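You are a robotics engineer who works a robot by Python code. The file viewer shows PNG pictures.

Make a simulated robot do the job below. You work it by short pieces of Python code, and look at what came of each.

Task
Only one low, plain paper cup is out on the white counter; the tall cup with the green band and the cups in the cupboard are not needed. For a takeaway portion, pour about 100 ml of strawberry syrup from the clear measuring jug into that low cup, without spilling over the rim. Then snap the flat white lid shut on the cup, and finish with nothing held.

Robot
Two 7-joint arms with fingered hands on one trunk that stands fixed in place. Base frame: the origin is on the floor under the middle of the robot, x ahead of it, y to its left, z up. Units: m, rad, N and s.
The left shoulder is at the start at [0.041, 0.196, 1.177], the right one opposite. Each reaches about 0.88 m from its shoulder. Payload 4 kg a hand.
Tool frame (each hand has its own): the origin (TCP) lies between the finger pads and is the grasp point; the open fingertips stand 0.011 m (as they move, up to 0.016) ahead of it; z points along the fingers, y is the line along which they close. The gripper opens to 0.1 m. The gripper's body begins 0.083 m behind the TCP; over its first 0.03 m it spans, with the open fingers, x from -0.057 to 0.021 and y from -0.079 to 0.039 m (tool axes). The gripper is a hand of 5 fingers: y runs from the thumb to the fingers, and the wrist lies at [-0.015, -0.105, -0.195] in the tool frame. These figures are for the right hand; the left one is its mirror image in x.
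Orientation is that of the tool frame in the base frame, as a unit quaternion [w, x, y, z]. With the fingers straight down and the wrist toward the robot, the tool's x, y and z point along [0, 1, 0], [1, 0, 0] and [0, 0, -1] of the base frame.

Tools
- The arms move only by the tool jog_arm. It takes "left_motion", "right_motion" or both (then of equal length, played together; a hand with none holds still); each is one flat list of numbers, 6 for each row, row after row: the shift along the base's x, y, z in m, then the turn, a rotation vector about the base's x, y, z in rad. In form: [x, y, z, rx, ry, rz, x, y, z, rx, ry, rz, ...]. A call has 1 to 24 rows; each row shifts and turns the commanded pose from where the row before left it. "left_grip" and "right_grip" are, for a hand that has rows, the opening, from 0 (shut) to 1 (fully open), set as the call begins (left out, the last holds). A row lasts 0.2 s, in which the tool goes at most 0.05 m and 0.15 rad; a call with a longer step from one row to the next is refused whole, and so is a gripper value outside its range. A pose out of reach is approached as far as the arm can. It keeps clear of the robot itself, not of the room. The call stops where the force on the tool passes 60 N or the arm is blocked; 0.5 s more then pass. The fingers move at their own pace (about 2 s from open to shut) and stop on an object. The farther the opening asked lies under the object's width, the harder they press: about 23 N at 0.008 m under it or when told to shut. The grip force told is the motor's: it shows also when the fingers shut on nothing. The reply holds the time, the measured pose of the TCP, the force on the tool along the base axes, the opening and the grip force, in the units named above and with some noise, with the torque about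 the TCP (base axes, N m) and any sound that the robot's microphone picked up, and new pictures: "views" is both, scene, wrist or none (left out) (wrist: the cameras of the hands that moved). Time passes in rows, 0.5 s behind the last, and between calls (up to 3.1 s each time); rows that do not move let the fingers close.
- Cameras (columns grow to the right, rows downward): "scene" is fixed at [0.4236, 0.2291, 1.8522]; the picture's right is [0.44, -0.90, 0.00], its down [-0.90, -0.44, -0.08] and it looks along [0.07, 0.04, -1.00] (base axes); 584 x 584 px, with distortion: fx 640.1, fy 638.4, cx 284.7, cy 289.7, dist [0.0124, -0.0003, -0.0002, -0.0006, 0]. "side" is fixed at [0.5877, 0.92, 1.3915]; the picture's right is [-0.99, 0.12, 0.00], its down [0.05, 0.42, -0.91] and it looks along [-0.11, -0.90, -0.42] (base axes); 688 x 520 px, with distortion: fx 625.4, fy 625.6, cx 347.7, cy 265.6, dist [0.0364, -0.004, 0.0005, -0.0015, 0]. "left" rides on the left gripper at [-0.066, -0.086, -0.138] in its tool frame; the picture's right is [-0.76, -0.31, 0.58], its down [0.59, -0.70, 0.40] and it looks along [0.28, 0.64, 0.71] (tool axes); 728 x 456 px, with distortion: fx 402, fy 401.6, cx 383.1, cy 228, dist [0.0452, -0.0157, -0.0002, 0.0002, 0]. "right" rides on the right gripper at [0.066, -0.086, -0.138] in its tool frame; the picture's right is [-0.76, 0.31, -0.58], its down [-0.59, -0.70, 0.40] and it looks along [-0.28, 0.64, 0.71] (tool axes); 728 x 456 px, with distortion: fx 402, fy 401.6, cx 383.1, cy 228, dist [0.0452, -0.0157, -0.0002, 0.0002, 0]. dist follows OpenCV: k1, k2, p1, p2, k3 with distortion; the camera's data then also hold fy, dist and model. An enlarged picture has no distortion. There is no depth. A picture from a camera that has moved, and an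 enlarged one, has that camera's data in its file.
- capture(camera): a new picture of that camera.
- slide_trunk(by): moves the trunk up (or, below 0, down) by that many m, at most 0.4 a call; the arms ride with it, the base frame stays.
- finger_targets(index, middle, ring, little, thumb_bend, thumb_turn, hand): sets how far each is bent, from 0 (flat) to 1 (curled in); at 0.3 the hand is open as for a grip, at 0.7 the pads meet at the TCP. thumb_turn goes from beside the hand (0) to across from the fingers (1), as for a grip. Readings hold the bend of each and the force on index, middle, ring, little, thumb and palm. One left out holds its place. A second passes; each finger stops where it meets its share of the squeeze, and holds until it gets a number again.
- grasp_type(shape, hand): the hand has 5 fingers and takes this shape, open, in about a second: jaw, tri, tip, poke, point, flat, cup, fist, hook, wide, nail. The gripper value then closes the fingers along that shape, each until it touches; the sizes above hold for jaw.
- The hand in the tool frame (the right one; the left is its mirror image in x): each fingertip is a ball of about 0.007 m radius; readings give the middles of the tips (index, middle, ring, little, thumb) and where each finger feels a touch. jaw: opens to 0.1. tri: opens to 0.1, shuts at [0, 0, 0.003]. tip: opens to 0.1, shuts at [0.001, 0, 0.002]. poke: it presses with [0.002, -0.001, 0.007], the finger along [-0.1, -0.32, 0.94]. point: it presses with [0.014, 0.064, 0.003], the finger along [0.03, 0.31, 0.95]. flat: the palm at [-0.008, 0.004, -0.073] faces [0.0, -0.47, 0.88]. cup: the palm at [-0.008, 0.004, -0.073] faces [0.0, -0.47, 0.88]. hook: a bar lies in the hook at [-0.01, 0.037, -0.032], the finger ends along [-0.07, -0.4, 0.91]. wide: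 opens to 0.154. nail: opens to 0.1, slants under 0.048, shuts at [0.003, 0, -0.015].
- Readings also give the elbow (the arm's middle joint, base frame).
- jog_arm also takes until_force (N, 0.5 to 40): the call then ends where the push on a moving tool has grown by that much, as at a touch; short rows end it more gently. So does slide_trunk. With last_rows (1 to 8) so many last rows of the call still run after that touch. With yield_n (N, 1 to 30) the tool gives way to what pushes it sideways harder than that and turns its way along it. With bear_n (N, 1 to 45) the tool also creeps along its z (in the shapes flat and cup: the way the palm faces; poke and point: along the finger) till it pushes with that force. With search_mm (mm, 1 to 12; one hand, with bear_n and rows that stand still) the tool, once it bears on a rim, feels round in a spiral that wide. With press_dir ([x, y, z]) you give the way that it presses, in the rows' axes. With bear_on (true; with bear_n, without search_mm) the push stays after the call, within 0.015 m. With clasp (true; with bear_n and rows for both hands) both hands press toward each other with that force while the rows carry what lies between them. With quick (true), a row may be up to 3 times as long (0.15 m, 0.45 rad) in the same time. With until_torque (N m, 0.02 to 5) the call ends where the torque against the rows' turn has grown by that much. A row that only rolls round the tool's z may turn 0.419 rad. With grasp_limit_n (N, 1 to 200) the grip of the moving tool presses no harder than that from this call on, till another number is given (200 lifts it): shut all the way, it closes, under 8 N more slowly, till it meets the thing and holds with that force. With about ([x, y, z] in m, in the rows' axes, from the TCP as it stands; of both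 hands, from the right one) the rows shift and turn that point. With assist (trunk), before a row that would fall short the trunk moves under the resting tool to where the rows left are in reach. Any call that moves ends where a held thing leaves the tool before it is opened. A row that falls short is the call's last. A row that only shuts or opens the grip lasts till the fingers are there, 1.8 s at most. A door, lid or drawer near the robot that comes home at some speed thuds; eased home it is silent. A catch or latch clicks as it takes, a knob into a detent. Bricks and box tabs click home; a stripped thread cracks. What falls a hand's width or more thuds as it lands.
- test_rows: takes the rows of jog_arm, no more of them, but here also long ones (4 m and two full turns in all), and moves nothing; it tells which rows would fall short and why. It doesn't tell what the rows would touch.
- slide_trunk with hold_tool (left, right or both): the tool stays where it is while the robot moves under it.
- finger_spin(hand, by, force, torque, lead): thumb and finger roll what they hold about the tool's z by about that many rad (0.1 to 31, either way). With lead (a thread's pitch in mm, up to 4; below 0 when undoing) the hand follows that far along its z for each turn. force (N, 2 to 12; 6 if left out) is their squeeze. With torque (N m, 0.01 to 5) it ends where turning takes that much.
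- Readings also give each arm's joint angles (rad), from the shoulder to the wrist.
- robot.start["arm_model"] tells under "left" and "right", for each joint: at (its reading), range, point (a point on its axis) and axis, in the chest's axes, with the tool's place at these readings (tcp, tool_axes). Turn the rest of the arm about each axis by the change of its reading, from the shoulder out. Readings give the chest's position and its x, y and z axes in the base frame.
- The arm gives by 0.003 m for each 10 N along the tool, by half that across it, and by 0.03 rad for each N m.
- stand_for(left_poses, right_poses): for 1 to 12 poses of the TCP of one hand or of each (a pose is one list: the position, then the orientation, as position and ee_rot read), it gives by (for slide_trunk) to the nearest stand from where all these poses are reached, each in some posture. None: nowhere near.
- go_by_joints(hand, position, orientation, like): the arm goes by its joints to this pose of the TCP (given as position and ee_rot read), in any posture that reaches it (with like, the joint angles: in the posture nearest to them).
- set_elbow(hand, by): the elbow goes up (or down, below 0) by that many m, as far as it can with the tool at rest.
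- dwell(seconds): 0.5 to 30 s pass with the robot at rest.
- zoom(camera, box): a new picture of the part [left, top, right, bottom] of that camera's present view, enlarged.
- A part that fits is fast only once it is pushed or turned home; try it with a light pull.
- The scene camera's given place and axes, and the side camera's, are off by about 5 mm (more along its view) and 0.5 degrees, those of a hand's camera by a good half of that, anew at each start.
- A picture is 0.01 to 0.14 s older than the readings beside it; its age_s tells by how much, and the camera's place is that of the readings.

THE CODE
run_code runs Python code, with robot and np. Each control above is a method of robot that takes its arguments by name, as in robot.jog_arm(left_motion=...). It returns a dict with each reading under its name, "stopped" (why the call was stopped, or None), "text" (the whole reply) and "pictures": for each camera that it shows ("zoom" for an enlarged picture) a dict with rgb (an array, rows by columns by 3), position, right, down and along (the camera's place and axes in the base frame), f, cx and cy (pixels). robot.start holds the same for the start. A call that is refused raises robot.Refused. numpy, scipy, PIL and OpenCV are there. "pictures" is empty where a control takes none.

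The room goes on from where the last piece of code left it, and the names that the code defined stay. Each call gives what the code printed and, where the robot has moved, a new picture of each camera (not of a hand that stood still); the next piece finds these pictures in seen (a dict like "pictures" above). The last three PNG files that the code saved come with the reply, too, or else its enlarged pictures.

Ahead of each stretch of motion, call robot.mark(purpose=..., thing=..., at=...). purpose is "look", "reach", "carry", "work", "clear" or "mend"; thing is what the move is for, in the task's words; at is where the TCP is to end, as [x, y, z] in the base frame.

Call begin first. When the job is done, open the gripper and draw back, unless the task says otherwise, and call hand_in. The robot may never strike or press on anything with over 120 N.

Request:
begin()

```text
The code runs in /workdir/runs/start0.
t: 0.0
left_position: [0.4344, 0.4498, 1.2034]
left_ee_rot: [0.0, 0.707, 0.707, 0.0]
left_ft_force: [-0.2, 0.3, -0.4]
left_moment: [0.0, 0.01, 0.01]
left_grip_width: 0.0996
left_grip_force: 0.1
left_shape: jaw
left_bend: [0.3, 0.3, 0.3, 0.3, 0.3, 0.98]
left_finger forces: [0.0, 0.0, 0.1, 0.0, 0.0, 0.1]
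left_fingertips: [[-0.0058, 0.0545, 0.0001], [0.0109, 0.0568, 0.0032], [0.0277, 0.0578, -0.0005], [0.0431, 0.0532, -0.0204], [0.0002, -0.0579, 0.0035]]
left_joint angles: [1.061, 1.283, -0.11, 1.833, 1.363, -1.873, 0.297]
left_elbow: [0.141, 0.5227, 1.1472]
right_position: [0.4476, 0.0647, 1.2527]
right_ee_rot: [0.0, 0.707, 0.707, 0.0]
right_ft_force: [0.1, -0.5, -0.2]
right_moment: [-0.02, 0.01, 0.03]
right_grip_width: 0.0998
right_grip_force: 0.1
right_shape: jaw
right_bend: [0.3, 0.3, 0.3, 0.3, 0.3, 0.98]
right_finger forces: [0.0, 0.1, 0.0, 0.0, 0.0, 0.0]
right_fingertips: [[0.0057, 0.0552, 0.0], [-0.0118, 0.0575, 0.0041], [-0.0283, 0.0571, 0.0005], [-0.0426, 0.0526, -0.0213], [0.0002, -0.0575, 0.0033]]
right_joint angles: [1.977, 0.185, -1.101, 1.738, 1.311, -2.011, 1.422]
right_elbow: [0.3612, -0.2337, 1.3035]
trunk travel left (down, up): [-0.375, 0.372]
chest position: [0.023, 0.001, 1.1781]
chest axes: [[0.9974, 0.0, -0.0715], [0.0, 1.0, -0.0002], [0.0715, 0.0002, 0.9974]]
at 0 s; pictures: scene, right, left, side
```

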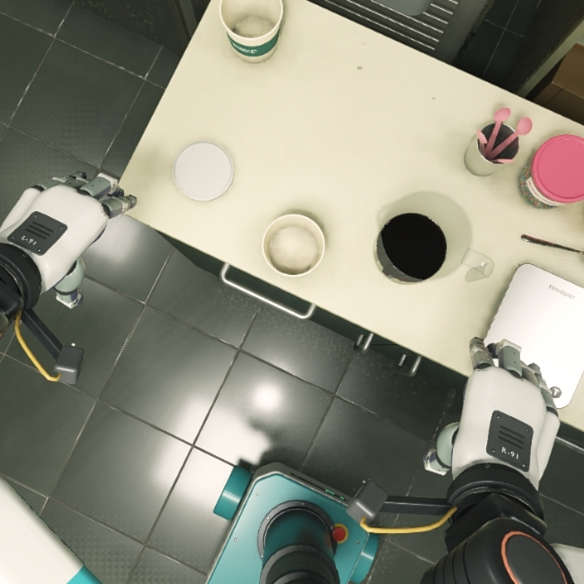

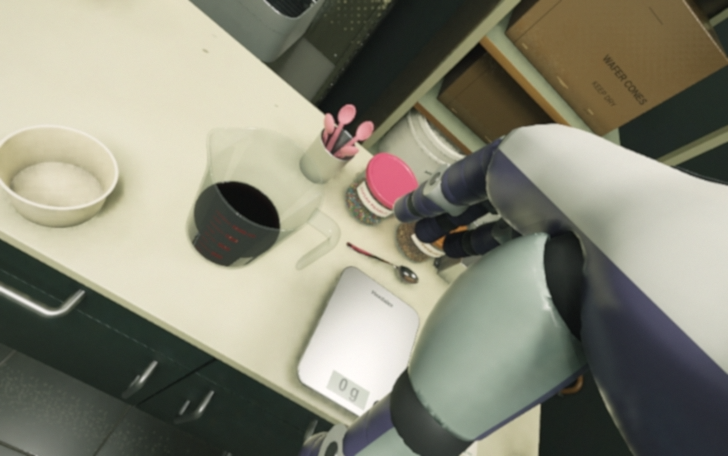

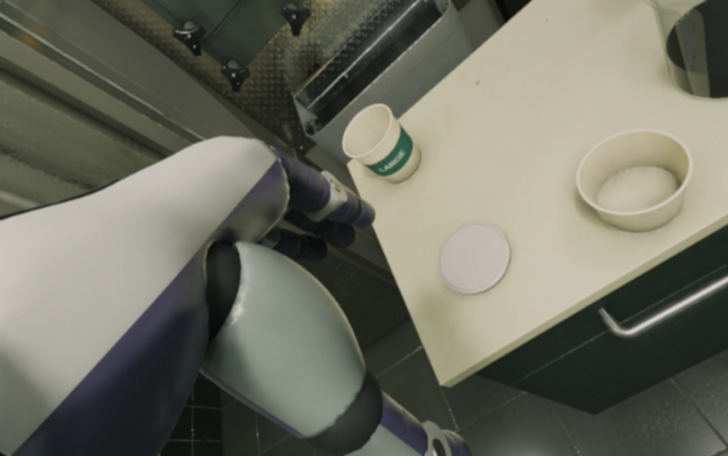

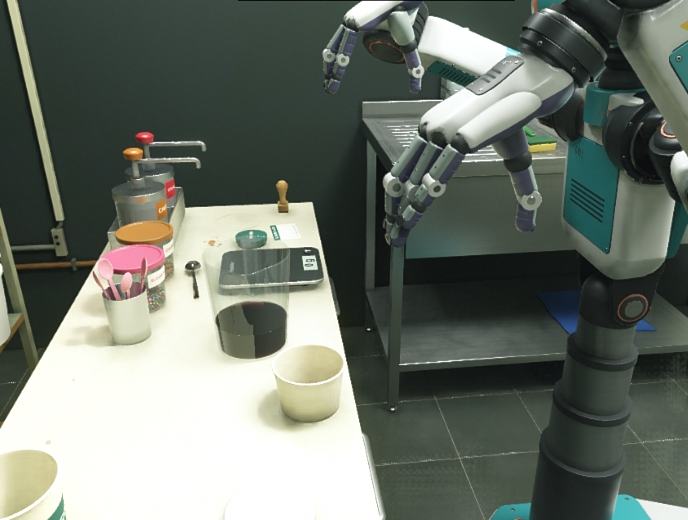

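```python
import numpy as np, cv2
from PIL import Image
print(robot.start.keys())
for k,v in robot.start['pictures'].items():
    print(k,{a:b for a,b in v.items() if a!='rgb'})
print(robot.start['arm_model'])
z1=robot.zoom(camera='scene',box=[360,170,510,320])
z2=robot.zoom(camera='side',box=[190,230,370,430])
z3=robot.zoom(camera='right',box=[170,100,360,290])
for z in (z1,z2,z3):
    print({a:b for a,b in z['pictures']['zoom'].items() if a!='rgb'}, z['pictures']['zoom']['rgb'].shape)
```

```text
dict_keys(['stopped', 'text', 't', 'left_position', 'left_ee_rot', 'left_ft_force', 'left_moment', 'left_grip_width', 'left_grip_force', 'left_shape', 'left_bend', 'left_finger forces', 'left_fingertips', 'left_joint angles', 'left_elbow', 'right_position', 'right_ee_rot', 'right_ft_force', 'right_moment', 'right_grip_width', 'right_grip_force', 'right_shape', 'right_bend', 'right_finger forces', 'right_fingertips', 'right_joint angles', 'right_elbow', 'trunk travel left (down, up)', 'chest position', 'chest axes', 'pictures', 'arm_model'])
scene {'position': array([0.4236, 0.2291, 1.8522]), 'right': array([ 0.4395, -0.8982,  0.    ]), 'down': array([-0.8952, -0.4381, -0.0816]), 'along': array([ 0.0733,  0.0359, -0.9967]), 'f': 640.1, 'cx': 284.7, 'cy': 289.7, 'fy': 638.4, 'dist': array([ 0.0124, -0.0003, -0.0002, -0.0006,  0.    ]), 'model': 'radial', 'age_s': 0.039}
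right {'position': array([0.3599, 0.1292, 1.3911]), 'right': array([ 0.3049, -0.7584,  0.5762]), 'down': array([-0.7034, -0.5872, -0.4006]), 'along': array([ 0.6421, -0.2831, -0.7125]), 'f': 402.0, 'cx': 383.1, 'cy': 228.0, 'fy': 401.6, 'dist': array([ 0.0452, -0.0157, -0.0002,  0.0002,  0.    ]), 'model': 'radial', 'age_s': 0.025}
left {'position': array([0.3467, 0.382 , 1.3413]), 'right': array([-0.308 , -0.7573, -0.5758]), 'down': array([-0.703 ,  0.5889, -0.3987]), 'along': array([ 0.6411,  0.2819, -0.7138]), 'f': 402.0, 'cx': 383.1, 'cy': 228.0, 'fy': 401.6, 'dist': array([ 0.0452, -0.0157, -0.0002,  0.0002,  0.    ]), 'model': 'radial', 'age_s': 0.053}
side {'position': array([0.5877, 0.92  , 1.3915]), 'right': array([-0.9931,  0.1176,  0.    ]), 'down': array([ 0.0499,  0.4213, -0.9056]), 'along': array([-0.1065, -0.8993, -0.4242]), 'f': 625.4, 'cx': 347.7, 'cy': 265.6, 'fy': 625.6, 'dist': array([ 0.0364, -0.004 ,  0.0005, -0.0015,  0.    ]), 'model': 'radial', 'age_s': 0.036}
{'left': {'at': [1.06046, 1.28212, -0.10961, 1.83294, 1.36258, -1.87291, 0.29618], 'range': [[-1.15192, 2.96706], [-0.40143, 2.56563], [-2.56563, 2.56563], [0.03491, 2.51327], [-2.86234, 2.86234], [-2.00713, 2.00713], [-3.00197, 3.00197]], 'point': [[0.0195, 0.125, 0.0003], [0.0195, 0.196, 0.0003], [0.0451, 0.2947, -0.014], [0.1223, 0.524, -0.0225], [0.1841, 0.5237, 0.0634], [0.2903, 0.4637, 0.241], [0.3264, 0.4637, 0.1996]], 'axis': [[0.0, -1.0, -0.0002], [0.4881, -0.0001, 0.8728], [-0.2484, -0.9586, 0.1388], [0.7782, -0.2829, -0.5607], [-0.4927, 0.2786, -0.8244], [-0.22, -0.9565, -0.1917], [-0.6572, 0.0001, 0.7537]], 'slides': [False, False, False, False, False, False, False], 'tcp': [0.4091, 0.4487, 0.0541], 'tool_axes': [[0.0, 1.0, -0.0001], [0.9975, 0.0, 0.0713], [0.0713, -0.0001, -0.9975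]]}, 'right': {'at': [1.97728, 0.18553, -1.1013, 1.73817, 1.31022, -2.0101, 1.42175], 'range': [[-1.15192, 2.96706], [-0.40143, 2.56563], [-2.56563, 2.56563], [0.03491, 2.51327], [-2.86234, 2.86234], [-2.00713, 2.00713], [-3.00197, 3.00197]], 'point': [[0.0195, -0.1254, 0.0002], [0.0195, -0.1964, 0.0002], [0.1125, -0.2154, 0.0403], [0.3284, -0.2331, 0.1484], [0.3373, -0.1435, 0.2039], [0.299, 0.0493, 0.2921], [0.3352, 0.0493, 0.2507]], 'axis': [[0.0, -1.0, -0.0002], [0.3958, 0.0002, -0.9183], [0.9026, -0.1846, 0.389], [-0.4296, -0.4447, 0.7859], [-0.1778, 0.8949, 0.4092], [0.7448, -0.1494, 0.6504], [0.6578, 0.0, -0.7532]], 'slides': [False, False, False, False, False, False, False], 'tcp': [0.418, 0.0644, 0.1052], 'tool_axes': [[0.0007, 1.0, 0.0006], [0.9974, -0.0007, 0.072], [0.072, 0.0005, -0.9974]]}}
{'position': array([0.4236, 0.2291, 1.8522]), 'right': array([ 0.4395, -0.8982,  0.    ]), 'down': array([-0.8952, -0.4381, -0.0816]), 'along': array([ 0.0733,  0.0359, -0.9967]), 'f': 2486.7, 'cx': -291.5, 'cy': 465.9, 'age_s': 0.039} (584, 584, 3)
{'position': array([0.5877, 0.92  , 1.3915]), 'right': array([-0.9931,  0.1176,  0.    ]), 'down': array([ 0.0499,  0.4213, -0.9056]), 'along': array([-0.1065, -0.8993, -0.4242]), 'f': 1618.3, 'cx': 518.4, 'cy': 91.9, 'age_s': 0.036} (516, 688, 3)
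{'position': array([0.3599, 0.1292, 1.3911]), 'right': array([ 0.3049, -0.7584,  0.5762]), 'down': array([-0.7034, -0.5872, -0.4006]), 'along': array([ 0.6421, -0.2831, -0.7125]), 'f': 961.6, 'cx': 643.4, 'cy': 304.9, 'age_s': 0.025} (453, 728, 3)
at 0 s; pictures: 002_zoom.png, 003_zoom.png, 004_zoom.png
```

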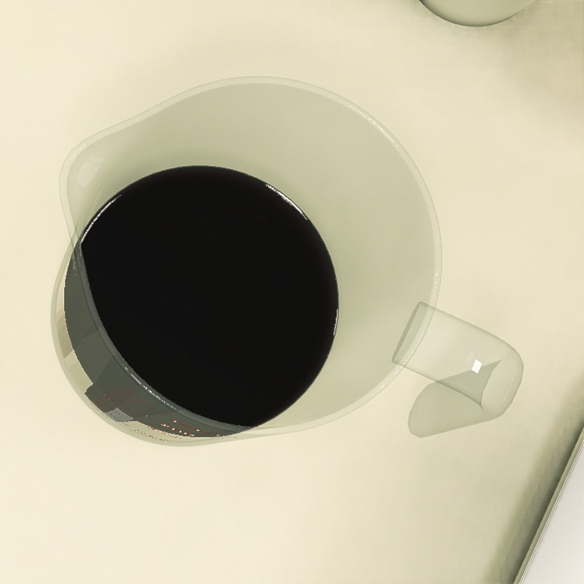

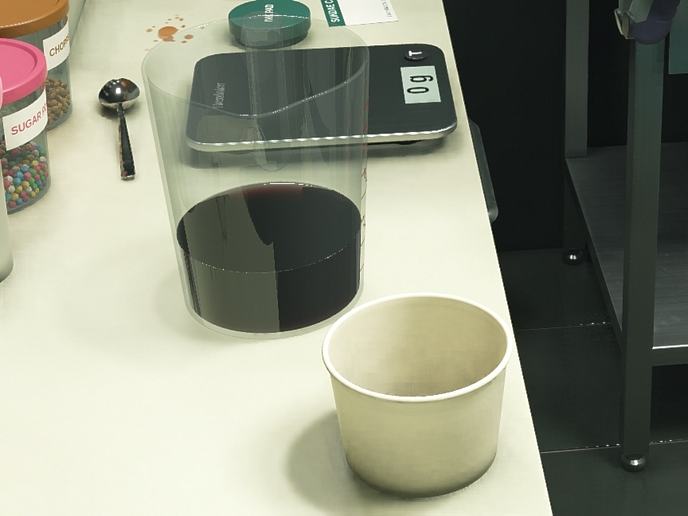

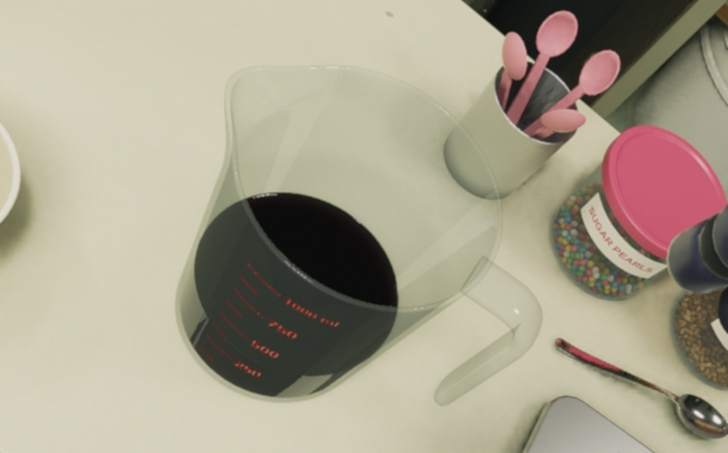

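```python
Z={'jug_scene':z1['pictures']['zoom'],'jug_side':z2['pictures']['zoom'],'jug_right':z3['pictures']['zoom']}
P0=robot.start['pictures']
Z['cup_scene']=robot.zoom(camera='scene',box=[245,195,345,295])['pictures']['zoom']
Z['lid_scene']=robot.zoom(camera='scene',box=[155,120,255,220])['pictures']['zoom']
Z['lid_left']=robot.zoom(camera='left',box=[420,210,540,310])['pictures']['zoom']
```

```text
at 0 s; pictures: 005_zoom.png, 006_zoom.png, 007_zoom.png
```

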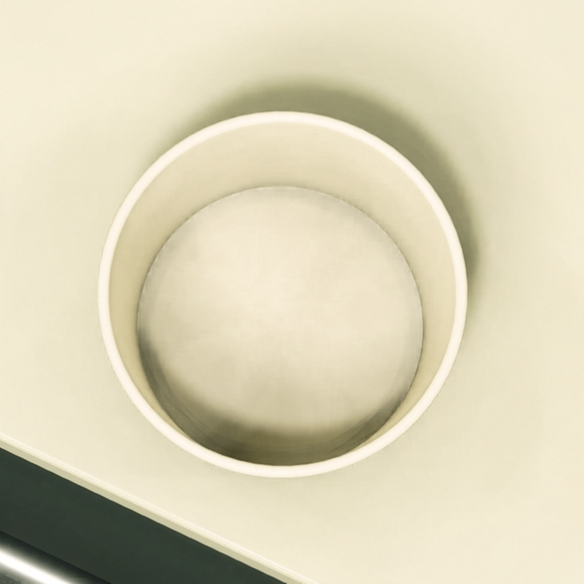

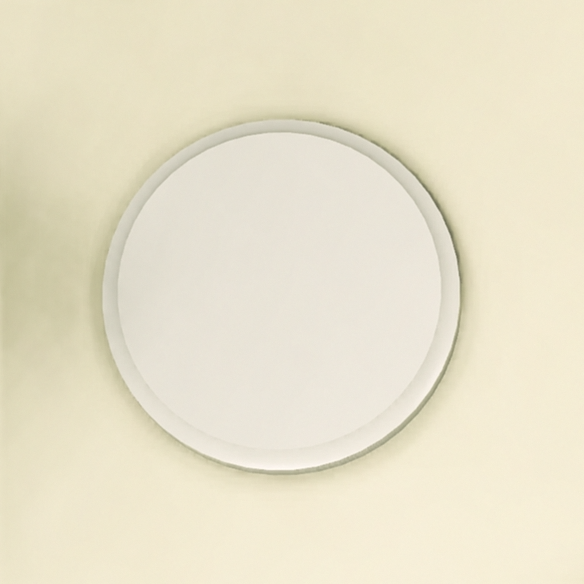

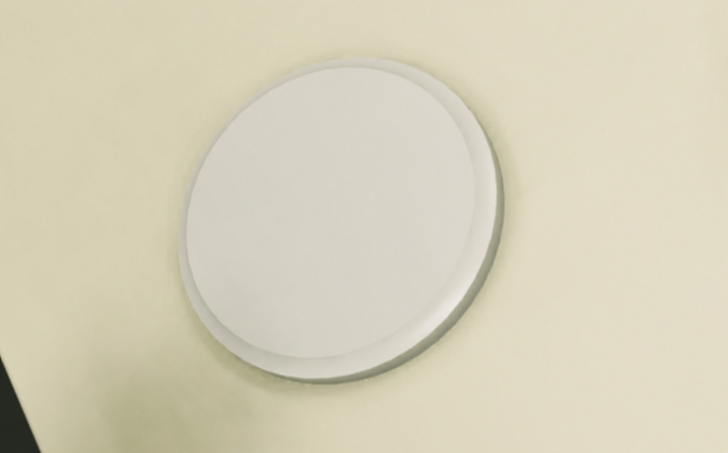

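```python
Z['cup_left']=robot.zoom(camera='left',box=[555,115,715,245])['pictures']['zoom']
Z['cup_side']=robot.zoom(camera='side',box=[250,335,370,430])['pictures']['zoom']
Z['lid_side']=robot.zoom(camera='side',box=[205,440,335,520])['pictures']['zoom']
```

```text
at 0 s; pictures: 008_zoom.png, 009_zoom.png, 010_zoom.png
```

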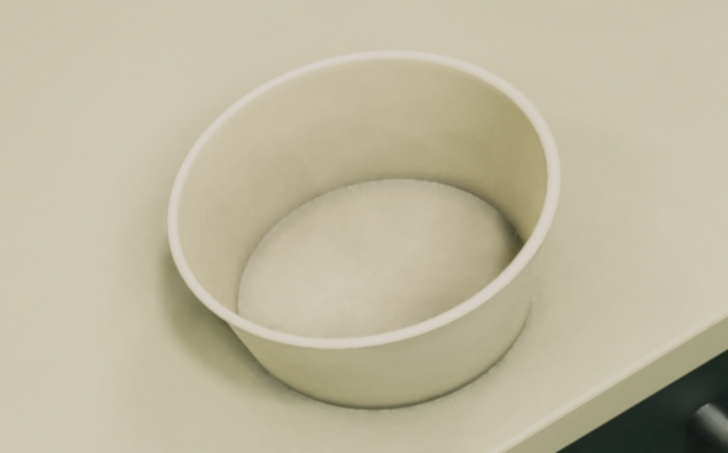

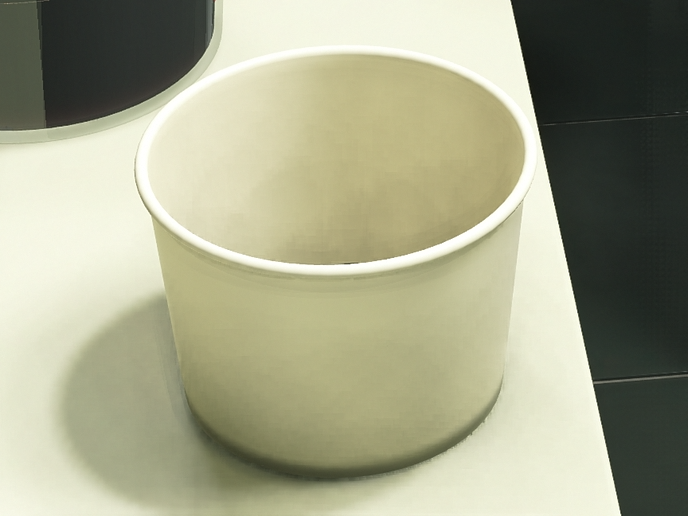

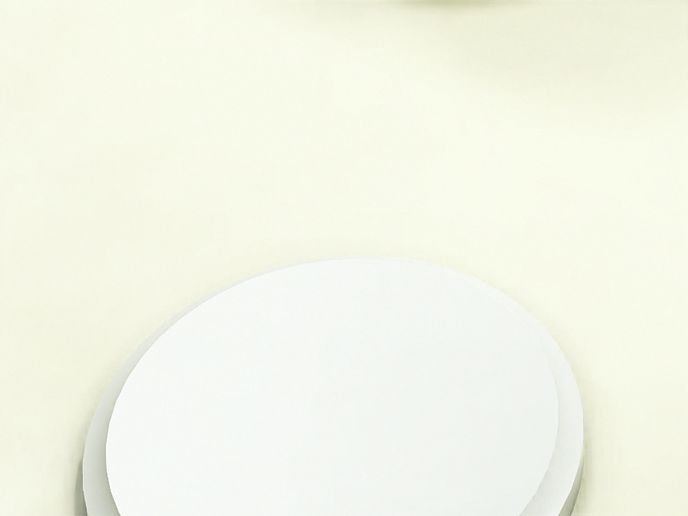

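```python
from scipy.optimize import least_squares
from scipy.spatial.transform import Rotation as Rot
Z['cup_right']=robot.zoom(camera='right',box=[0,110,140,240])['pictures']['zoom']
def ray(pic,u,v):
    fx=pic['f']; fy=pic.get('fy',fx)
    x=(u-pic['cx'])/fx; y=(v-pic['cy'])/fy
    if 'dist' in pic and pic['dist'] is not None:
        K=np.array([[fx,0,pic['cx']],[0,fy,pic['cy']],[0,0,1]])
        x,y=cv2.undistortPoints(np.array([[[u,v]]],float),K,np.array(pic['dist'],float))[0,0]
    d=x*np.array(pic['right'])+y*np.array(pic['down'])+np.array(pic['along'])
    return np.array(pic['position']),d/np.linalg.norm(d)
def proj(pic,P):
    P=np.atleast_2d(P)-np.array(pic['position'])
    x=P@pic['right']; y=P@pic['down']; z=P@pic['along']
    x=x/z;y=y/z
    fx=pic['f']; fy=pic.get('fy',fx)
    if 'dist' in pic and pic['dist'] is not None:
        k1,k2,p1,p2,k3=pic['dist']; r2=x*x+y*y
        s=1+k1*r2+k2*r2*r2
        x,y=x*s+2*p1*x*y+p2*(r2+2*x*x), y*s+p1*(r2+2*y*y)+2*p2*x*y
    return np.stack([x*fx+pic['cx'],y*fy+pic['cy']],1)
def onz(pic,u,v,z):
    o,d=ray(pic,u,v); return o+d*(z-o[2])/d[2]
def tri(obs):
    A=np.zeros((3,3));b=np.zeros(3)
    for pic,u,v in obs:
        o,d=ray(pic,u,v);M=np.eye(3)-np.outer(d,d);A+=M;b+=M@o
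    p=np.linalg.solve(A,b)
    return p,[round(float(np.linalg.norm(np.cross(p-ray(*o)[0],ray(*o)[1]))),4) for o in obs]
def circ_on_z(pic,pts,z):
    Q=np.array([onz(pic,u,v,z) for u,v in pts])[:,:2]
    r=least_squares(lambda x:np.linalg.norm(Q-x[:2],axis=1)-x[2],[*Q.mean(0),0.04])
    return r.x,np.std(r.fun)
def circfit(obs,x0):
    def res(x):
        out=[]
        for pic,pts in obs:
            for u,v in pts:
                out.append(np.linalg.norm(onz(pic,u,v,x[2])[:2]-x[:2])-x[3])
        return out
    r=least_squares(res,x0);return r.x,np.round(r.fun,4)
cup_obs=[(Z['cup_scene'],[(98,295),(283,111),(467,295),(283,477),(153,164),(413,165),(152,424),(413,424)]),
 (Z['cup_side'],[(135,170),(340,45),(537,157),(330,278),(200,248),(480,238),(200,80),(480,82)]),
 (Z['cup_left'],[(167,222),(390,50),(560,175),(330,349),(240,100),(500,80),(500,291),(220,316)])]
print(circfit(cup_obs,[0.5,0.25,0.95,0.045]))
for z in (0.9,0.92,0.94,0.96,0.98):
    print(z,[np.round(circ_on_z(p,q,z)[0],4) for p,q in cup_obs])
# counter corner
print(tri([(P0['scene'],104,202),(P0['left'],444,383)]))
```

```text
(array([0.55562312, 0.28055094, 0.96033833, 0.04494527]), array([-0.0004, -0.0057,  0.0003,  0.0049, -0.0043, -0.0037,  0.0034,
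        0.0038,  0.0038,  0.0022, -0.0043,  0.0001,  0.0015, -0.0031,
        0.0041, -0.0037,  0.0035, -0.0017, -0.0031,  0.0024,  0.0009,
       -0.0037, -0.0007,  0.0035]))
0.9 [array([0.5596, 0.2812, 0.0476]), array([0.5559, 0.1896, 0.0513]), array([0.5894, 0.2687, 0.0522])]
0.92 [array([0.5568, 0.2801, 0.0466]), array([0.5572, 0.2193, 0.0492]), array([0.5784, 0.2738, 0.0499])]
0.94 [array([0.5539, 0.279 , 0.0456]), array([0.5585, 0.249 , 0.0471]), array([0.5674, 0.2789, 0.0475])]
0.96 [array([0.551 , 0.2779, 0.0446]), array([0.5598, 0.2788, 0.045 ]), array([0.5564, 0.2841, 0.0451])]
0.98 [array([0.5482, 0.2768, 0.0436]), array([0.5611, 0.3085, 0.043 ]), array([0.5454, 0.2892, 0.0428])]
(array([0.49265004, 0.56023696, 0.91330658]), [0.0014, 0.0014])
at 0 s; pictures: 011_zoom.png
```

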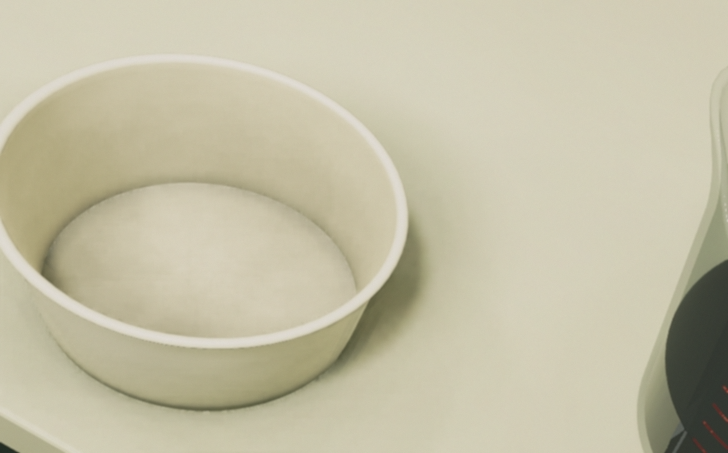

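```python
def enh(pic,name,lo=None,hi=None,scale=1):
    a=pic['rgb'].astype(float)
    lo=np.percentile(a,20) if lo is None else lo; hi=np.percentile(a,99.5) if hi is None else hi
    b=np.clip((a-lo)/(hi-lo),0,1)*255
    im=Image.fromarray(b.astype(np.uint8))
    if scale!=1: im=im.resize((int(im.width*scale),int(im.height*scale)),Image.BICUBIC)
    im.save(name)
Z['jug_right2']=robot.zoom(camera='right',box=[180,118,350,278])['pictures']['zoom']
Z['jug_side2']=robot.zoom(camera='side',box=[195,232,305,365])['pictures']['zoom']
enh(Z['jug_right2'],'a.png',110,215,1.5)
enh(Z['jug_side2'],'b.png',0,255,1.5)
enh(Z['jug_scene'],'c.png',150,245,1.5)
```

```text
at 0 s; pictures: a.png, b.png, c.png
```

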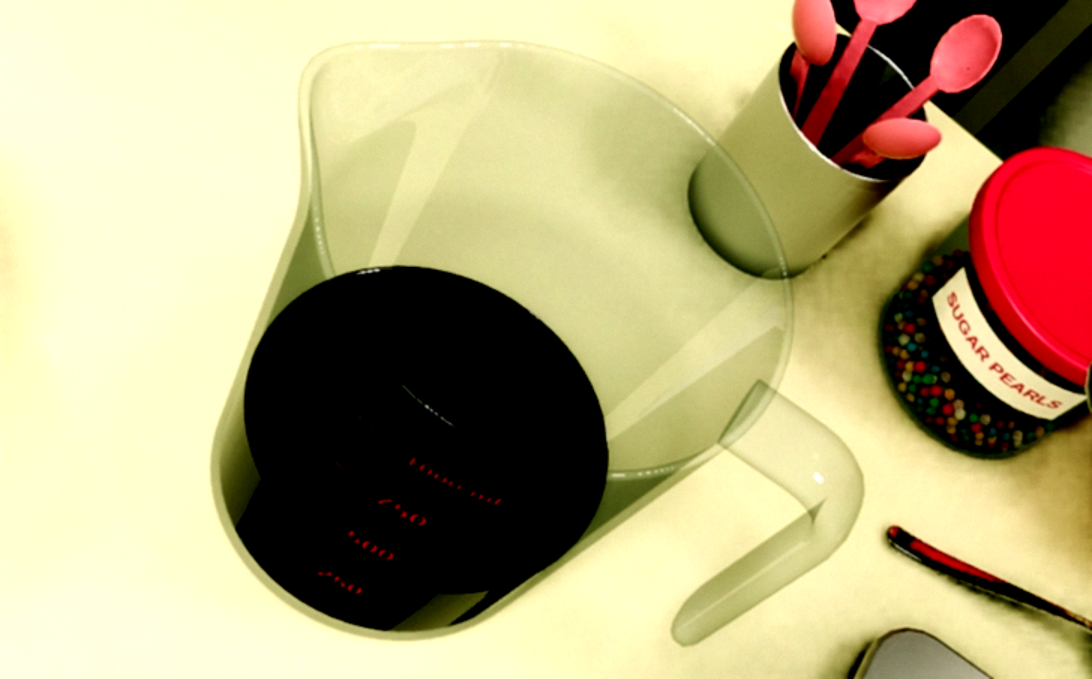

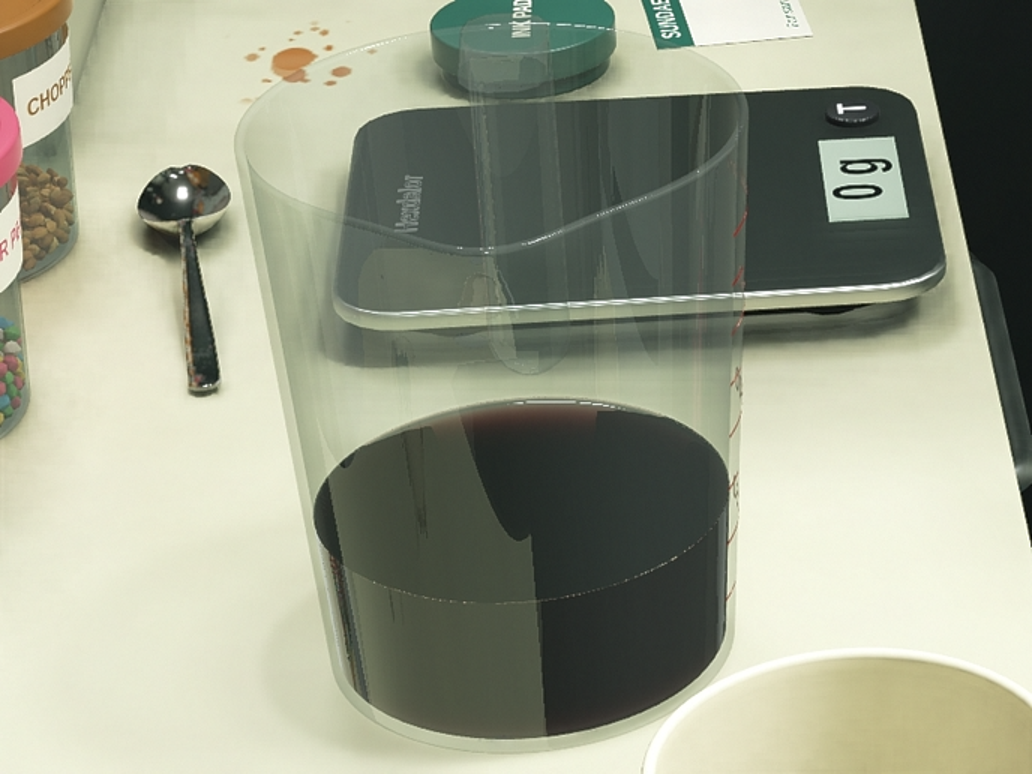

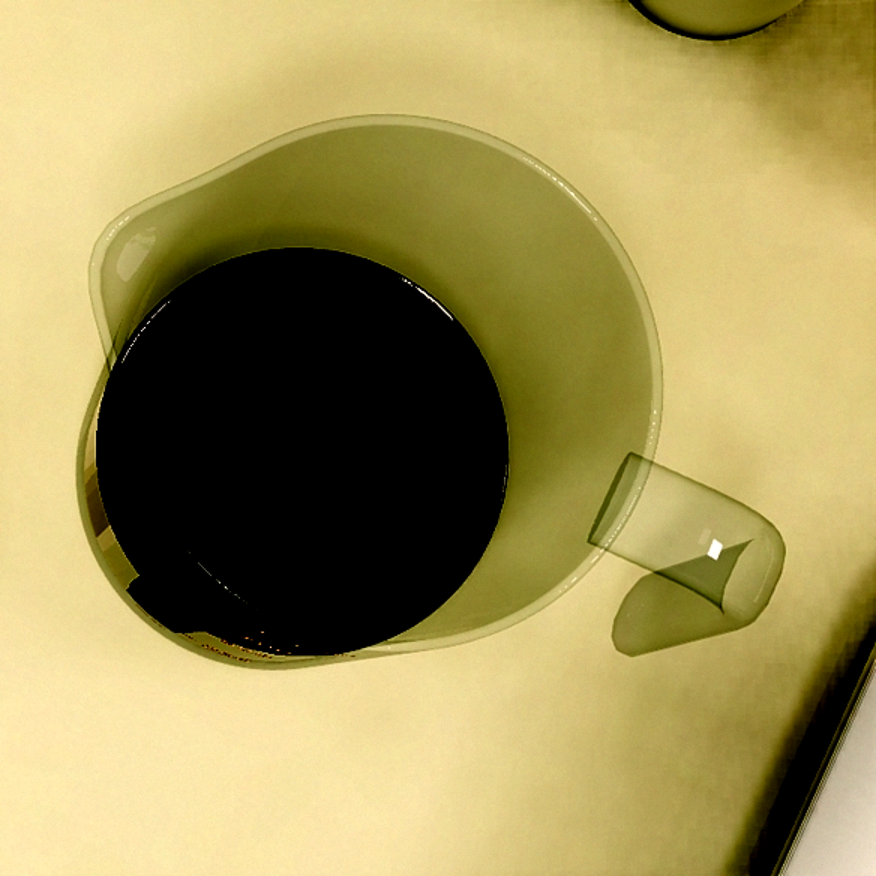

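```python
from scipy.ndimage import map_coordinates, gaussian_filter
s=1/1.5
def S(l): return [(u*s,v*s) for u,v in l]
obs={
 'cup_rim':[('scene','cup_scene',cup_obs[0][1]),('side','cup_side',cup_obs[1][1]),('left','cup_left',cup_obs[2][1]),
            ('right','cup_right',[(160,54),(408,220),(210,348),(320,92),(340,320),(60,311),(50,80)])],
 'cup_in':[('scene','cup_scene',[(138,325),(280,186),(423,325),(180,226),(380,226)]),('left','cup_left',[(238,300),(400,179),(300,208),(490,205)]),
            ('right','cup_right',[(190,182),(80,213),(300,212),(355,280)])],
 'cup_bot':[('side','cup_side',[(335,478),(230,455),(450,452)]),('left','cup_left',[(370,408),(290,387),(470,380),(520,335)]),('right','cup_right',[(210,409),(110,387),(300,388)])],
 'lid_top':[('scene','lid_scene',[(118,290),(279,132),(442,290),(165,178),(394,178),(280,451)]),('left','lid_left',[(187,235),(360,67),(475,190),(310,357),(225,322),(260,106)]),
            ('side','lid_side',[(106,455),(360,258),(558,420),(200,305),(500,305)])],
 'jug_rim':[('scene','jug_scene',S([(390,114),(663,380),(590,200),(400,652),(550,603),(290,132)])),('side','jug_side2',S([(234,145),(748,115),(300,67),(680,45),(400,37)])),
            ('right','jug_right2',S([(793,300),(650,85),(740,163),(620,479),(700,459)]))],
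 'liq':[('scene','jug_scene',S([(300,247),(509,450),(446,308),(155,308),(96,440),(446,596)])),('side','jug_side2',S([(314,515),(540,400),(730,490),(500,603),(400,591),(640,577),(400,424)])),
            ('right','jug_right2',S([(395,266),(608,460),(245,400),(520,310),(290,305)]))],
 'jug_bot':[('scene','jug_scene',S([(76,470),(130,610),(270,669)])),('side','jug_side2',S([(520,752),(400,733),(620,738)])),
            ('right','jug_right2',S([(400,640),(300,610),(225,527)]))],
}
init={'cup_rim':[.555,.28,.96,.045],'cup_in':[.555,.28,.91,.036],'cup_bot':[.555,.28,.9,.037],'lid_top':[.7,.41,.91,.041],'jug_rim':[.58,.11,1.05,.06],'liq':[.58,.11,.95,.05],'jug_bot':[.58,.11,.9,.05]}
def refine(pic,pts,x0,n=60,w=5):
    # refine clicked points along the local normal
    g=gaussian_filter(pic['rgb'].astype(float).mean(2),1.0)
    c,_=circ_on_z(pic,pts,x0[2])
    out=[]
    for u,v in pts:
        p=onz(pic,u,v,x0[2]); a=np.arctan2(p[1]-c[1],p[0]-c[0])
        q=proj(pic,[[c[0]+c[2]*np.cos(a+d),c[1]+c[2]*np.sin(a+d),x0[2]] for d in(-.02,.02)])
        t=q[1]-q[0];t/=np.linalg.norm(t);nn=np.array([t[1],-t[0]])
        ss=np.arange(-3,3.01,.25)
        pr=np.mean([map_coordinates(g,[v+ss*nn[1]+k*t[1],u+ss*nn[0]+k*t[0]],order=1) for k in range(-4,5)],0)
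        d=np.abs(np.gradient(pr)); i=np.argmax(d)
        out.append((u+ss[i]*nn[0],v+ss[i]*nn[1]) if 0<i<len(ss)-1 else (u,v))
    return out
obsr={k:[(c,z,refine(Z[z],p,init[k])) for c,z,p in v] for k,v in obs.items()}
cams=['scene','side','left','right']
def corr(pic,d):
    R=Rot.from_rotvec(d[3:]).as_matrix(); q=dict(pic)
    q['position']=np.array(pic['position'])+d[:3]
    for k in('right','down','along'): q[k]=R@np.array(pic[k])
    return q
names=list(obs)
def unpack(x):
    D={c:x[6*i:6*i+6] for i,c in enumerate(cams)}; y=x[24:]
    cup=y[0:2];jug=y[2:4];lid=y[4:6];zc=y[6]
    C={'cup_rim':[*cup,y[7],y[8]],'cup_in':[*cup,y[9],y[10]],'cup_bot':[*cup,zc,y[11]],'lid_top':[*lid,y[12],y[13]],
       'jug_rim':[*jug,y[14],y[15]],'liq':[*jug,y[16],y[17]],'jug_bot':[*jug,zc,y[18]]}
    return D,C
def res(x):
    D,C=unpack(x);out=[]
    for k in names:
        for c,z,pts in obsr[k]:
            pic=corr(Z[z],D[c]);cc=C[k]
            for u,v in pts:
                out.append((np.linalg.norm(onz(pic,u,v,cc[2])[:2]-cc[:2])-cc[3])/0.0005)
    for c in cams:
        sp,sr=(0.004,0.006) if c in('scene','side') else (0.0022,0.0035)
        out+=list(D[c][:3]/sp)+list(D[c][3:]/sr)
    return np.array(out)
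x0=np.r_[np.zeros(24),.555,.28,.58,.11,.7,.41,.9,.96,.045,.91,.036,.037,.91,.041,1.05,.06,.95,.05,.05]
r=least_squares(res,x0,loss='soft_l1',x_scale=0.001)
D,C=unpack(r.x)
for k in D: print(k,np.round(D[k],4))
for k in C: print(k,np.round(C[k],4))
print(np.round(r.fun,1))
cov=np.linalg.inv(r.jac.T@r.jac);print(np.round(np.sqrt(np.diag(cov))[24:],4))
```

```text
scene [ 0.0011  0.0011  0.0027  0.0058 -0.0013 -0.0058]
side [-0.0038 -0.0002  0.0012 -0.0014  0.0044 -0.0016]
left [-0.0006 -0.0015  0.0011  0.0002  0.0002 -0.0007]
right [ 0.0013  0.0011 -0.0051  0.0002  0.0017  0.0006]
cup_rim [0.5534 0.2835 0.9658 0.0446]
cup_in [0.5534 0.2835 0.9114 0.0362]
cup_bot [0.5534 0.2835 0.9063 0.0366]
lid_top [0.6049 0.4581 0.9151 0.0414]
jug_rim [0.6262 0.131  1.0493 0.0595]
liq [0.6262 0.131  0.9484 0.0502]
jug_bot [0.6262 0.131  0.9063 0.0496]
[-0.5 -0.8 -0.2 -0.1 -0.8 -0.3 -0.1 -0.2 -0.1  3.2 -0.5  1.7 -1.4  0.1
  1.4 -3.2 -0.3  0.3 -0.3  0.7  0.1 -0.1  0.1  0.7  0.2  0.1  0.1 -0.1
  0.2  2.6 -0.3 -0.1 -0.1  0.2 -0.2 -0.3  0.2 -0.  -0.3  0.1  0.1  0.2
  0.   0.1  0.2  1.5  2.3  0.1 -1.6 -1.3  0.4 -0.4 -0.3 -0.2  0.1  0.
  0.4  0.2  0.3  0.   0.8  0.3 -0.6 -0.  -0.8 -2.2 -0.   0.2  0.1 -0.4
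  0.2  0.   0.   0.1  0.4 -0.2  0.2  0.4 -1.2  0.1 -0.6  0.2  0.6 -0.5
  0.3  0.7 -2.   0.5 -0.1  0.8  0.6  0.6 -0.  -0.5 -4.5  0.7 -1.5 -1.7
  0.3 -0.4  0.1  0.4  0.  -0.   0.2  0.2  0.1  0.5 -0.1 -0.8 -0.4  0.3
 -0.   0.1  0.3  0.3  0.7  1.  -0.2 -1.  -0.9 -0.   0.3 -0.2  0.7 -0.3
 -0.3 -0.7  0.5  0.1  0.1 -0.2  0.6  0.5 -2.3  0.1  0.5  0.2]
[0.0021 0.0019 0.0025 0.0023 0.0023 0.002  0.0039 0.0035 0.0003 0.0039
 0.0003 0.0004 0.0037 0.0003 0.0033 0.0004 0.0038 0.0003 0.0005]
at 0 s; pictures: none, as the robot has not moved
```

```python
ZC={k:corr(v,D[k.split('_')[1].rstrip('2')]) for k,v in Z.items()}
PC={k:corr(v,D[k]) for k,v in P0.items()}
print('spout',tri([(ZC['jug_scene'],100*s,233*s),(ZC['jug_side2'],478*s,253*s),(ZC['jug_right2'],312*s,56*s)]))
print('spout onz',onz(ZC['jug_scene'],100*s,233*s,1.049))
print('handle end',tri([(ZC['jug_scene'],618*s,645*s),(ZC['jug_side2'],530*s,372*s),(ZC['jug_right2'],677*s,638*s)]))
print('handle knee',tri([(ZC['jug_scene'],765*s,585*s),(ZC['jug_right2'],845*s,505*s)]))
print('handle root',tri([(ZC['jug_scene'],610*s,497*s),(ZC['jug_right2'],740*s,412*s)]))
print('handle w',onz(ZC['jug_scene'],631*s,452*s,1.035),onz(ZC['jug_scene'],588*s,542*s,1.035))
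zc=0.905
for nm,(u,v) in dict(corner=(104,202),edge=(250,273),edge2=(460,375),spooncup=(482,160),scale1=(522,265),scale2=(478,358),spoon=(521,237),tall=(254,45)).items():
    print(nm,np.round(onz(PC['scene'],u,v,zc),3))
print('lid outer',circ_on_z(ZC['lid_scene'],[(102,295),(280,119),(460,295),(280,470),(155,170),(407,170),(155,420)],0.912))
# arm model
AM=robot.start['arm_model']
def fk(hand,q,chest_p=None,chest_ax=None,pts=False):
    m=AM[hand]
    chest_p=np.array(robot.start['chest position']) if chest_p is None else np.array(chest_p)
    A=np.array(robot.start['chest axes']) if chest_ax is None else np.array(chest_ax)
    R=np.eye(3);t=np.zeros(3);J=[]
    for i in range(7):
        p=np.array(m['point'][i]);a=np.array(m['axis'][i]);a=a/np.linalg.norm(a)
        J.append(R@p+t)
        Ri=Rot.from_rotvec(a*(q[i]-m['at'][i])).as_matrix()
        t=R@(p-Ri@p)+t;R=R@Ri
    P=R@np.array(m['tcp'])+t; T=R@np.array(m['tool_axes']).T
    if pts: return chest_p+A.T@P, A.T@T, [chest_p+A.T@j for j in J]
    return chest_p+A.T@P, A.T@T
print(fk('left',robot.start['left_joint angles'],pts=True))
```

```text
spout (array([0.62793317, 0.20184845, 1.04823802]), [0.0008, 0.0004, 0.0009])
spout onz [0.62855372 0.20196358 1.049     ]
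handle end (array([0.62292471, 0.03784402, 0.93269377]), [0.0032, 0.0037, 0.0005])
handle knee (array([0.62455043, 0.03664376, 1.03375802]), [0.0011, 0.0011])
handle root (array([0.62724241, 0.07438211, 1.03530961]), [0.0004, 0.0004])
handle w [0.6384534  0.07468242 1.035     ] [0.61602971 0.07495393 1.035     ]
corner [0.498 0.572 0.905]
edge [0.496 0.327 0.905]
edge2 [ 0.494 -0.017  0.905]
spooncup [0.803 0.086 0.905]
scale1 [ 0.683 -0.033  0.905]
scale2 [ 0.528 -0.031  0.905]
spoon [ 0.721 -0.015  0.905]
tall [0.816 0.476 0.905]
lid outer (array([0.60483048, 0.45796509, 0.04612746]), np.float64(0.00014010819449694097))
(array([0.4346915 , 0.44984601, 1.20292044]), array([[-9.85068611e-04,  1.00000397e+00, -2.26371737e-04],
       [ 9.99999452e-01,  9.92237280e-04, -3.83294965e-04],
       [-3.83305825e-04, -2.26746960e-04, -1.00000440e+00]]), [array([0.04247075, 0.12600006, 1.17697997]), array([0.04247076, 0.19700006, 1.17696577]), array([0.06691783, 0.29572297, 1.16091371]), array([0.14315698, 0.5250808 , 1.14701486]), array([0.21092346, 0.52479082, 1.2282851 ]), array([0.32955297, 0.46479686, 1.39782656]), array([0.36259813, 0.46481723, 1.35395239])])
at 0 s; pictures: none, as the robot has not moved
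```

```python
zz=robot.zoom(camera='side',box=[370,20,610,260])['pictures']['zoom']
def qR(q): return Rot.from_quat([q[1],q[2],q[3],q[0]]).as_matrix()
def Rq(R):
    x=Rot.from_matrix(R).as_quat(); q=np.array([x[3],x[0],x[1],x[2]]); return q if q[0]>=0 else -q
def draw(pic,pts,name,col=(255,0,0),scale=1.5,lines=()):
    im=cv2.resize(pic['rgb'].copy(),None,fx=scale,fy=scale,interpolation=cv2.INTER_CUBIC)
    for p in proj(pic,pts) if len(pts) else []:
        cv2.circle(im,tuple(int(round(a)) for a in ((p+.5)*scale-.5)),3,col,-1)
    for L in lines:
        q=((proj(pic,L)+.5)*scale-.5)
        cv2.polylines(im,[np.round(q*16).astype(np.int32)],False,(0,160,255),1,cv2.LINE_AA,4)
    Image.fromarray(im).save(name)
st=robot.start
Rl=qR(st['left_ee_rot']);pl=np.array(st['left_position'])
tips=pl+np.array(st['left_fingertips'])@Rl.T
th=np.linspace(0,2*np.pi,80)
circ=pl+np.stack([0*th,0.05*np.cos(th),0.05*np.sin(th)],1)@Rl.T
draw(corr(zz,D['side']),tips,'a.png',lines=[circ])
def ik(hand,p,R,q0,w=0.02,chest_p=None,chest_ax=None):
    lo,hi=np.array(AM[hand]['range']).T
    def f(q):
        P,T=fk(hand,q,chest_p,chest_ax)
        return np.r_[(P-p)*10,Rot.from_matrix(T@R.T).as_rotvec()*2,w*(q-q0)]
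    r=least_squares(f,np.clip(q0,lo+.02,hi-.02),bounds=(lo+.01,hi-.01))
    return r.x,np.linalg.norm(r.fun[:6])
def Rside(hand,yaw,pitch=0):
    z=np.array([np.cos(yaw),np.sin(yaw),0]); y=np.array([-np.sin(yaw),np.cos(yaw),0])*(1 if hand=='left' else -1)
    return np.stack([np.cross(y,z),y,z],1)
JUG=np.array([0.6262,0.131]);CUP=np.array([0.5534,0.2835]);LID=np.array([0.6049,0.458])
for hand,yaw in(('left',-20),('left',-30),('right',-10)):
    Rg=Rside(hand,np.radians(yaw));pg=np.r_[JUG,0.985]
    q=np.array(st[hand+'_joint angles']);p0=np.array(st[hand+'_position']);R0=qR(st[hand+'_ee_rot'])
    rv=Rot.from_matrix(Rg@R0.T).as_rotvec()
    pre=pg+[-0.13,0,0.02]
    for a in np.linspace(0,1,12):
        q,e=ik(hand,p0+(pre-p0)*a,Rot.from_rotvec(rv*a).as_matrix()@R0,q)
    print(hand,yaw,'rot',np.linalg.norm(rv),np.round(q,2),round(e,3))
    q,e=ik(hand,pg,Rg,q);print('  grasp',np.round(q,2),round(e,3),np.round(fk(hand,q,pts=True)[2][3],3))
    lip=Rg.T@(np.array([0.628,0.202,1.049])-pg)
    for tilt in(0,25,50,75,85):
        R=Rot.from_rotvec([0,0,np.radians(20)]).as_matrix()@Rot.from_rotvec([-np.radians(tilt),0,0]).as_matrix()@Rg
        L=np.array([0.558,0.27,1.075-0.08*min(tilt,70)/70])
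        q,e=ik(hand,L-R@lip,R,q);J=fk(hand,q,pts=True)[2];print('  ',tilt,np.round(q,2),round(e,3),np.round(J[3],3),np.round(J[5],3))
```

```text
left -20 rot 1.9060300890122082 [-0.2  -0.39 -0.17  2.34 -0.73 -0.5   1.79] 0.001
  grasp [ 0.18 -0.39  0.01  1.91 -0.77 -0.45  1.88] 0.0 [0.108 0.066 0.865]
   0 [ 0.15 -0.39 -0.04  2.03 -1.27 -0.69  2.26] 0.0 [0.098 0.065 0.864] [0.386 0.098 0.996]
   25 [ 0.2  -0.39 -0.11  2.02 -1.17 -0.86  2.58] 0.0 [0.114 0.063 0.868] [0.394 0.075 1.018]
   50 [ 0.25 -0.39 -0.12  2.05 -0.99 -0.99  2.84] 0.0 [0.128 0.063 0.872] [0.394 0.075 1.046]
   75 [ 0.29 -0.39 -0.06  2.16 -0.71 -1.08  2.99] 0.073 [0.141 0.064 0.875] [0.383 0.106 1.077]
   85 [ 0.32 -0.39  0.    2.22 -0.55 -1.13  2.99] 0.161 [0.151 0.066 0.877] [0.375 0.13  1.094]
left -30 rot 1.8234765819369754 [-0.18 -0.39 -0.03  2.38 -0.09 -0.53  1.26] 0.0
  grasp [ 0.19 -0.37  0.1   1.95 -0.12 -0.45  1.3 ] 0.0 [0.112 0.075 0.862]
   0 [ 0.12 -0.39  0.05  2.11 -0.83 -0.56  1.89] 0.001 [0.09  0.068 0.861] [0.37  0.133 0.996]
   25 [ 0.15 -0.39 -0.02  2.07 -0.91 -0.64  2.39] 0.0 [0.096 0.065 0.863] [0.38  0.107 1.002]
   50 [ 0.17 -0.39 -0.05  2.07 -0.86 -0.72  2.77] 0.0 [0.105 0.065 0.865] [0.383 0.098 1.017]
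   75 [ 0.2  -0.39 -0.02  2.14 -0.65 -0.79  2.99] 0.07 [0.114 0.065 0.867] [0.377 0.115 1.039]
   85 [ 0.23 -0.39  0.03  2.19 -0.49 -0.84  2.99] 0.162 [0.122 0.067 0.868] [0.371 0.134 1.054]
right -10 rot 2.1979273061743805 [ 0.6  -0.39 -1.14  1.32 -1.39 -2.    2.8 ] 0.121
  grasp [ 0.9  -0.39 -1.1   0.95 -1.01 -1.85  2.99] 0.276 [ 0.277 -0.039  0.979]
   0 [ 0.9  -0.39 -1.28  1.11 -0.91 -1.79  2.99] 0.049 [ 0.275 -0.038  0.977] [0.368 0.266 0.997]
   25 [ 0.96 -0.29 -1.46  1.09 -1.03 -1.78  2.81] 0.0 [ 0.294 -0.069  0.979] [0.384 0.235 0.947]
   50 [ 1.05 -0.18 -1.63  1.14 -1.14 -1.73  2.57] 0.0 [ 0.318 -0.105  0.99 ] [0.399 0.193 0.916]
   75 [ 1.17 -0.08 -1.78  1.22 -1.21 -1.63  2.32] 0.0 [ 0.341 -0.137  1.016] [0.413 0.154 0.91 ]
   85 [ 1.23 -0.05 -1.83  1.28 -1.23 -1.57  2.2 ] 0.0 [ 0.353 -0.149  1.034] [0.418 0.141 0.922]
at 0 s; pictures: a.png
```

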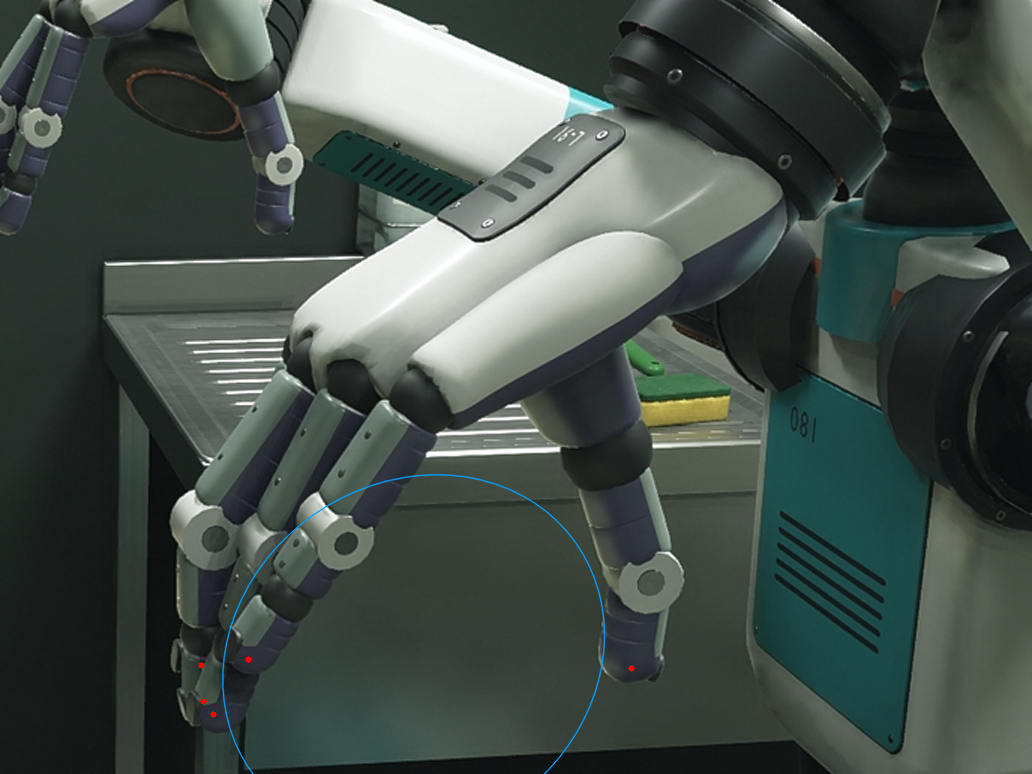

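```python
rng=np.random.default_rng(0)
def sols(hand,p,R,n=25):
    lo,hi=np.array(AM[hand]['range']).T;mid=(lo+hi)/2;out=[]
    for i in range(n):
        q0=lo+(hi-lo)*rng.uniform(.1,.9,7)
        def f(q):
            P,T=fk(hand,q)
            return np.r_[(P-p)*10,Rot.from_matrix(T@R.T).as_rotvec()*2,0.05*((q-mid)/(hi-lo)*2)**3]
        r=least_squares(f,q0,bounds=(lo+.01,hi-.01),max_nfev=60)
        if np.linalg.norm(r.fun[:6])<0.01 and not any(np.abs(r.x-o).max()<0.25 for o in out): out.append(r.x)
    return out
for hand,yaw in(('left',-20),('right',-10)):
    Rg=Rside(hand,np.radians(yaw));pg=np.r_[JUG,0.985]
    lip=Rg.T@(np.array([0.628,0.202,1.049])-pg)
    print(hand,'grasp')
    for q in sols(hand,pg,Rg,14): print('   ',np.round(q,2),np.round(fk(hand,q,pts=True)[2][3],3))
    for py in (0,20):
        R=Rot.from_rotvec([0,0,np.radians(py)]).as_matrix()@Rot.from_rotvec([-np.radians(78),0,0]).as_matrix()@Rg
        L=np.array([0.558,0.27,0.995]);print(hand,'pour',py)
        for q in sols(hand,L-R@lip,R,14): print('   ',np.round(q,2),np.round(fk(hand,q,pts=True)[2][3],3))
```

```text
left grasp
    [ 0.41  0.34 -0.62  1.91  2.29  1.09 -0.44] [0.175 0.294 0.874]
    [ 0.25  0.04 -0.33  1.91 -0.91 -0.81  2.42] [0.133 0.202 0.845]
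    [ 1.43  0.63 -1.96  1.91 -0.31 -1.68 -2.73] [0.328 0.376 1.105]
left pour 0
    [ 0.22 -0.17 -0.    2.35 -0.15 -1.21  2.84] [0.122 0.138 0.847]
    [ 1.12  1.   -1.34  2.35 -0.05 -1.39 -1.88] [0.228 0.47  1.078]
    [-1.02  2.4   0.64  2.35  0.06 -1.38 -1.16] [0.288 0.416 1.277]
left pour 20
    [ 1.92  0.6  -2.21  2.15 -2.79  1.7   1.95] [0.333 0.372 1.24 ]
    [ 0.39  0.04 -0.34  2.15  2.5   1.39  0.32] [0.176 0.2   0.86 ]
    [ 0.74  0.56 -0.85  2.15 -0.34 -1.71 -2.24] [0.247 0.359 0.952]
    [ 0.98  0.69 -1.13  2.15 -0.18 -1.77 -1.99] [0.274 0.393 1.014]
right grasp
right pour 0
    [ 0.8  -0.23 -1.31  1.14 -1.73 -1.5   1.94] [ 0.266 -0.089  0.938]
    [ 0.75 -0.24 -1.23  1.14  1.33  1.44 -1.19] [ 0.254 -0.085  0.929]
right pour 20
    [ 0.8  -0.09 -1.24  1.24  1.36  1.19 -0.89] [ 0.275 -0.135  0.93 ]
    [ 0.88 -0.07 -1.36  1.24 -1.66 -1.28  2.24] [ 0.293 -0.142  0.946]
at 0 s; pictures: none, as the robot has not moved
```

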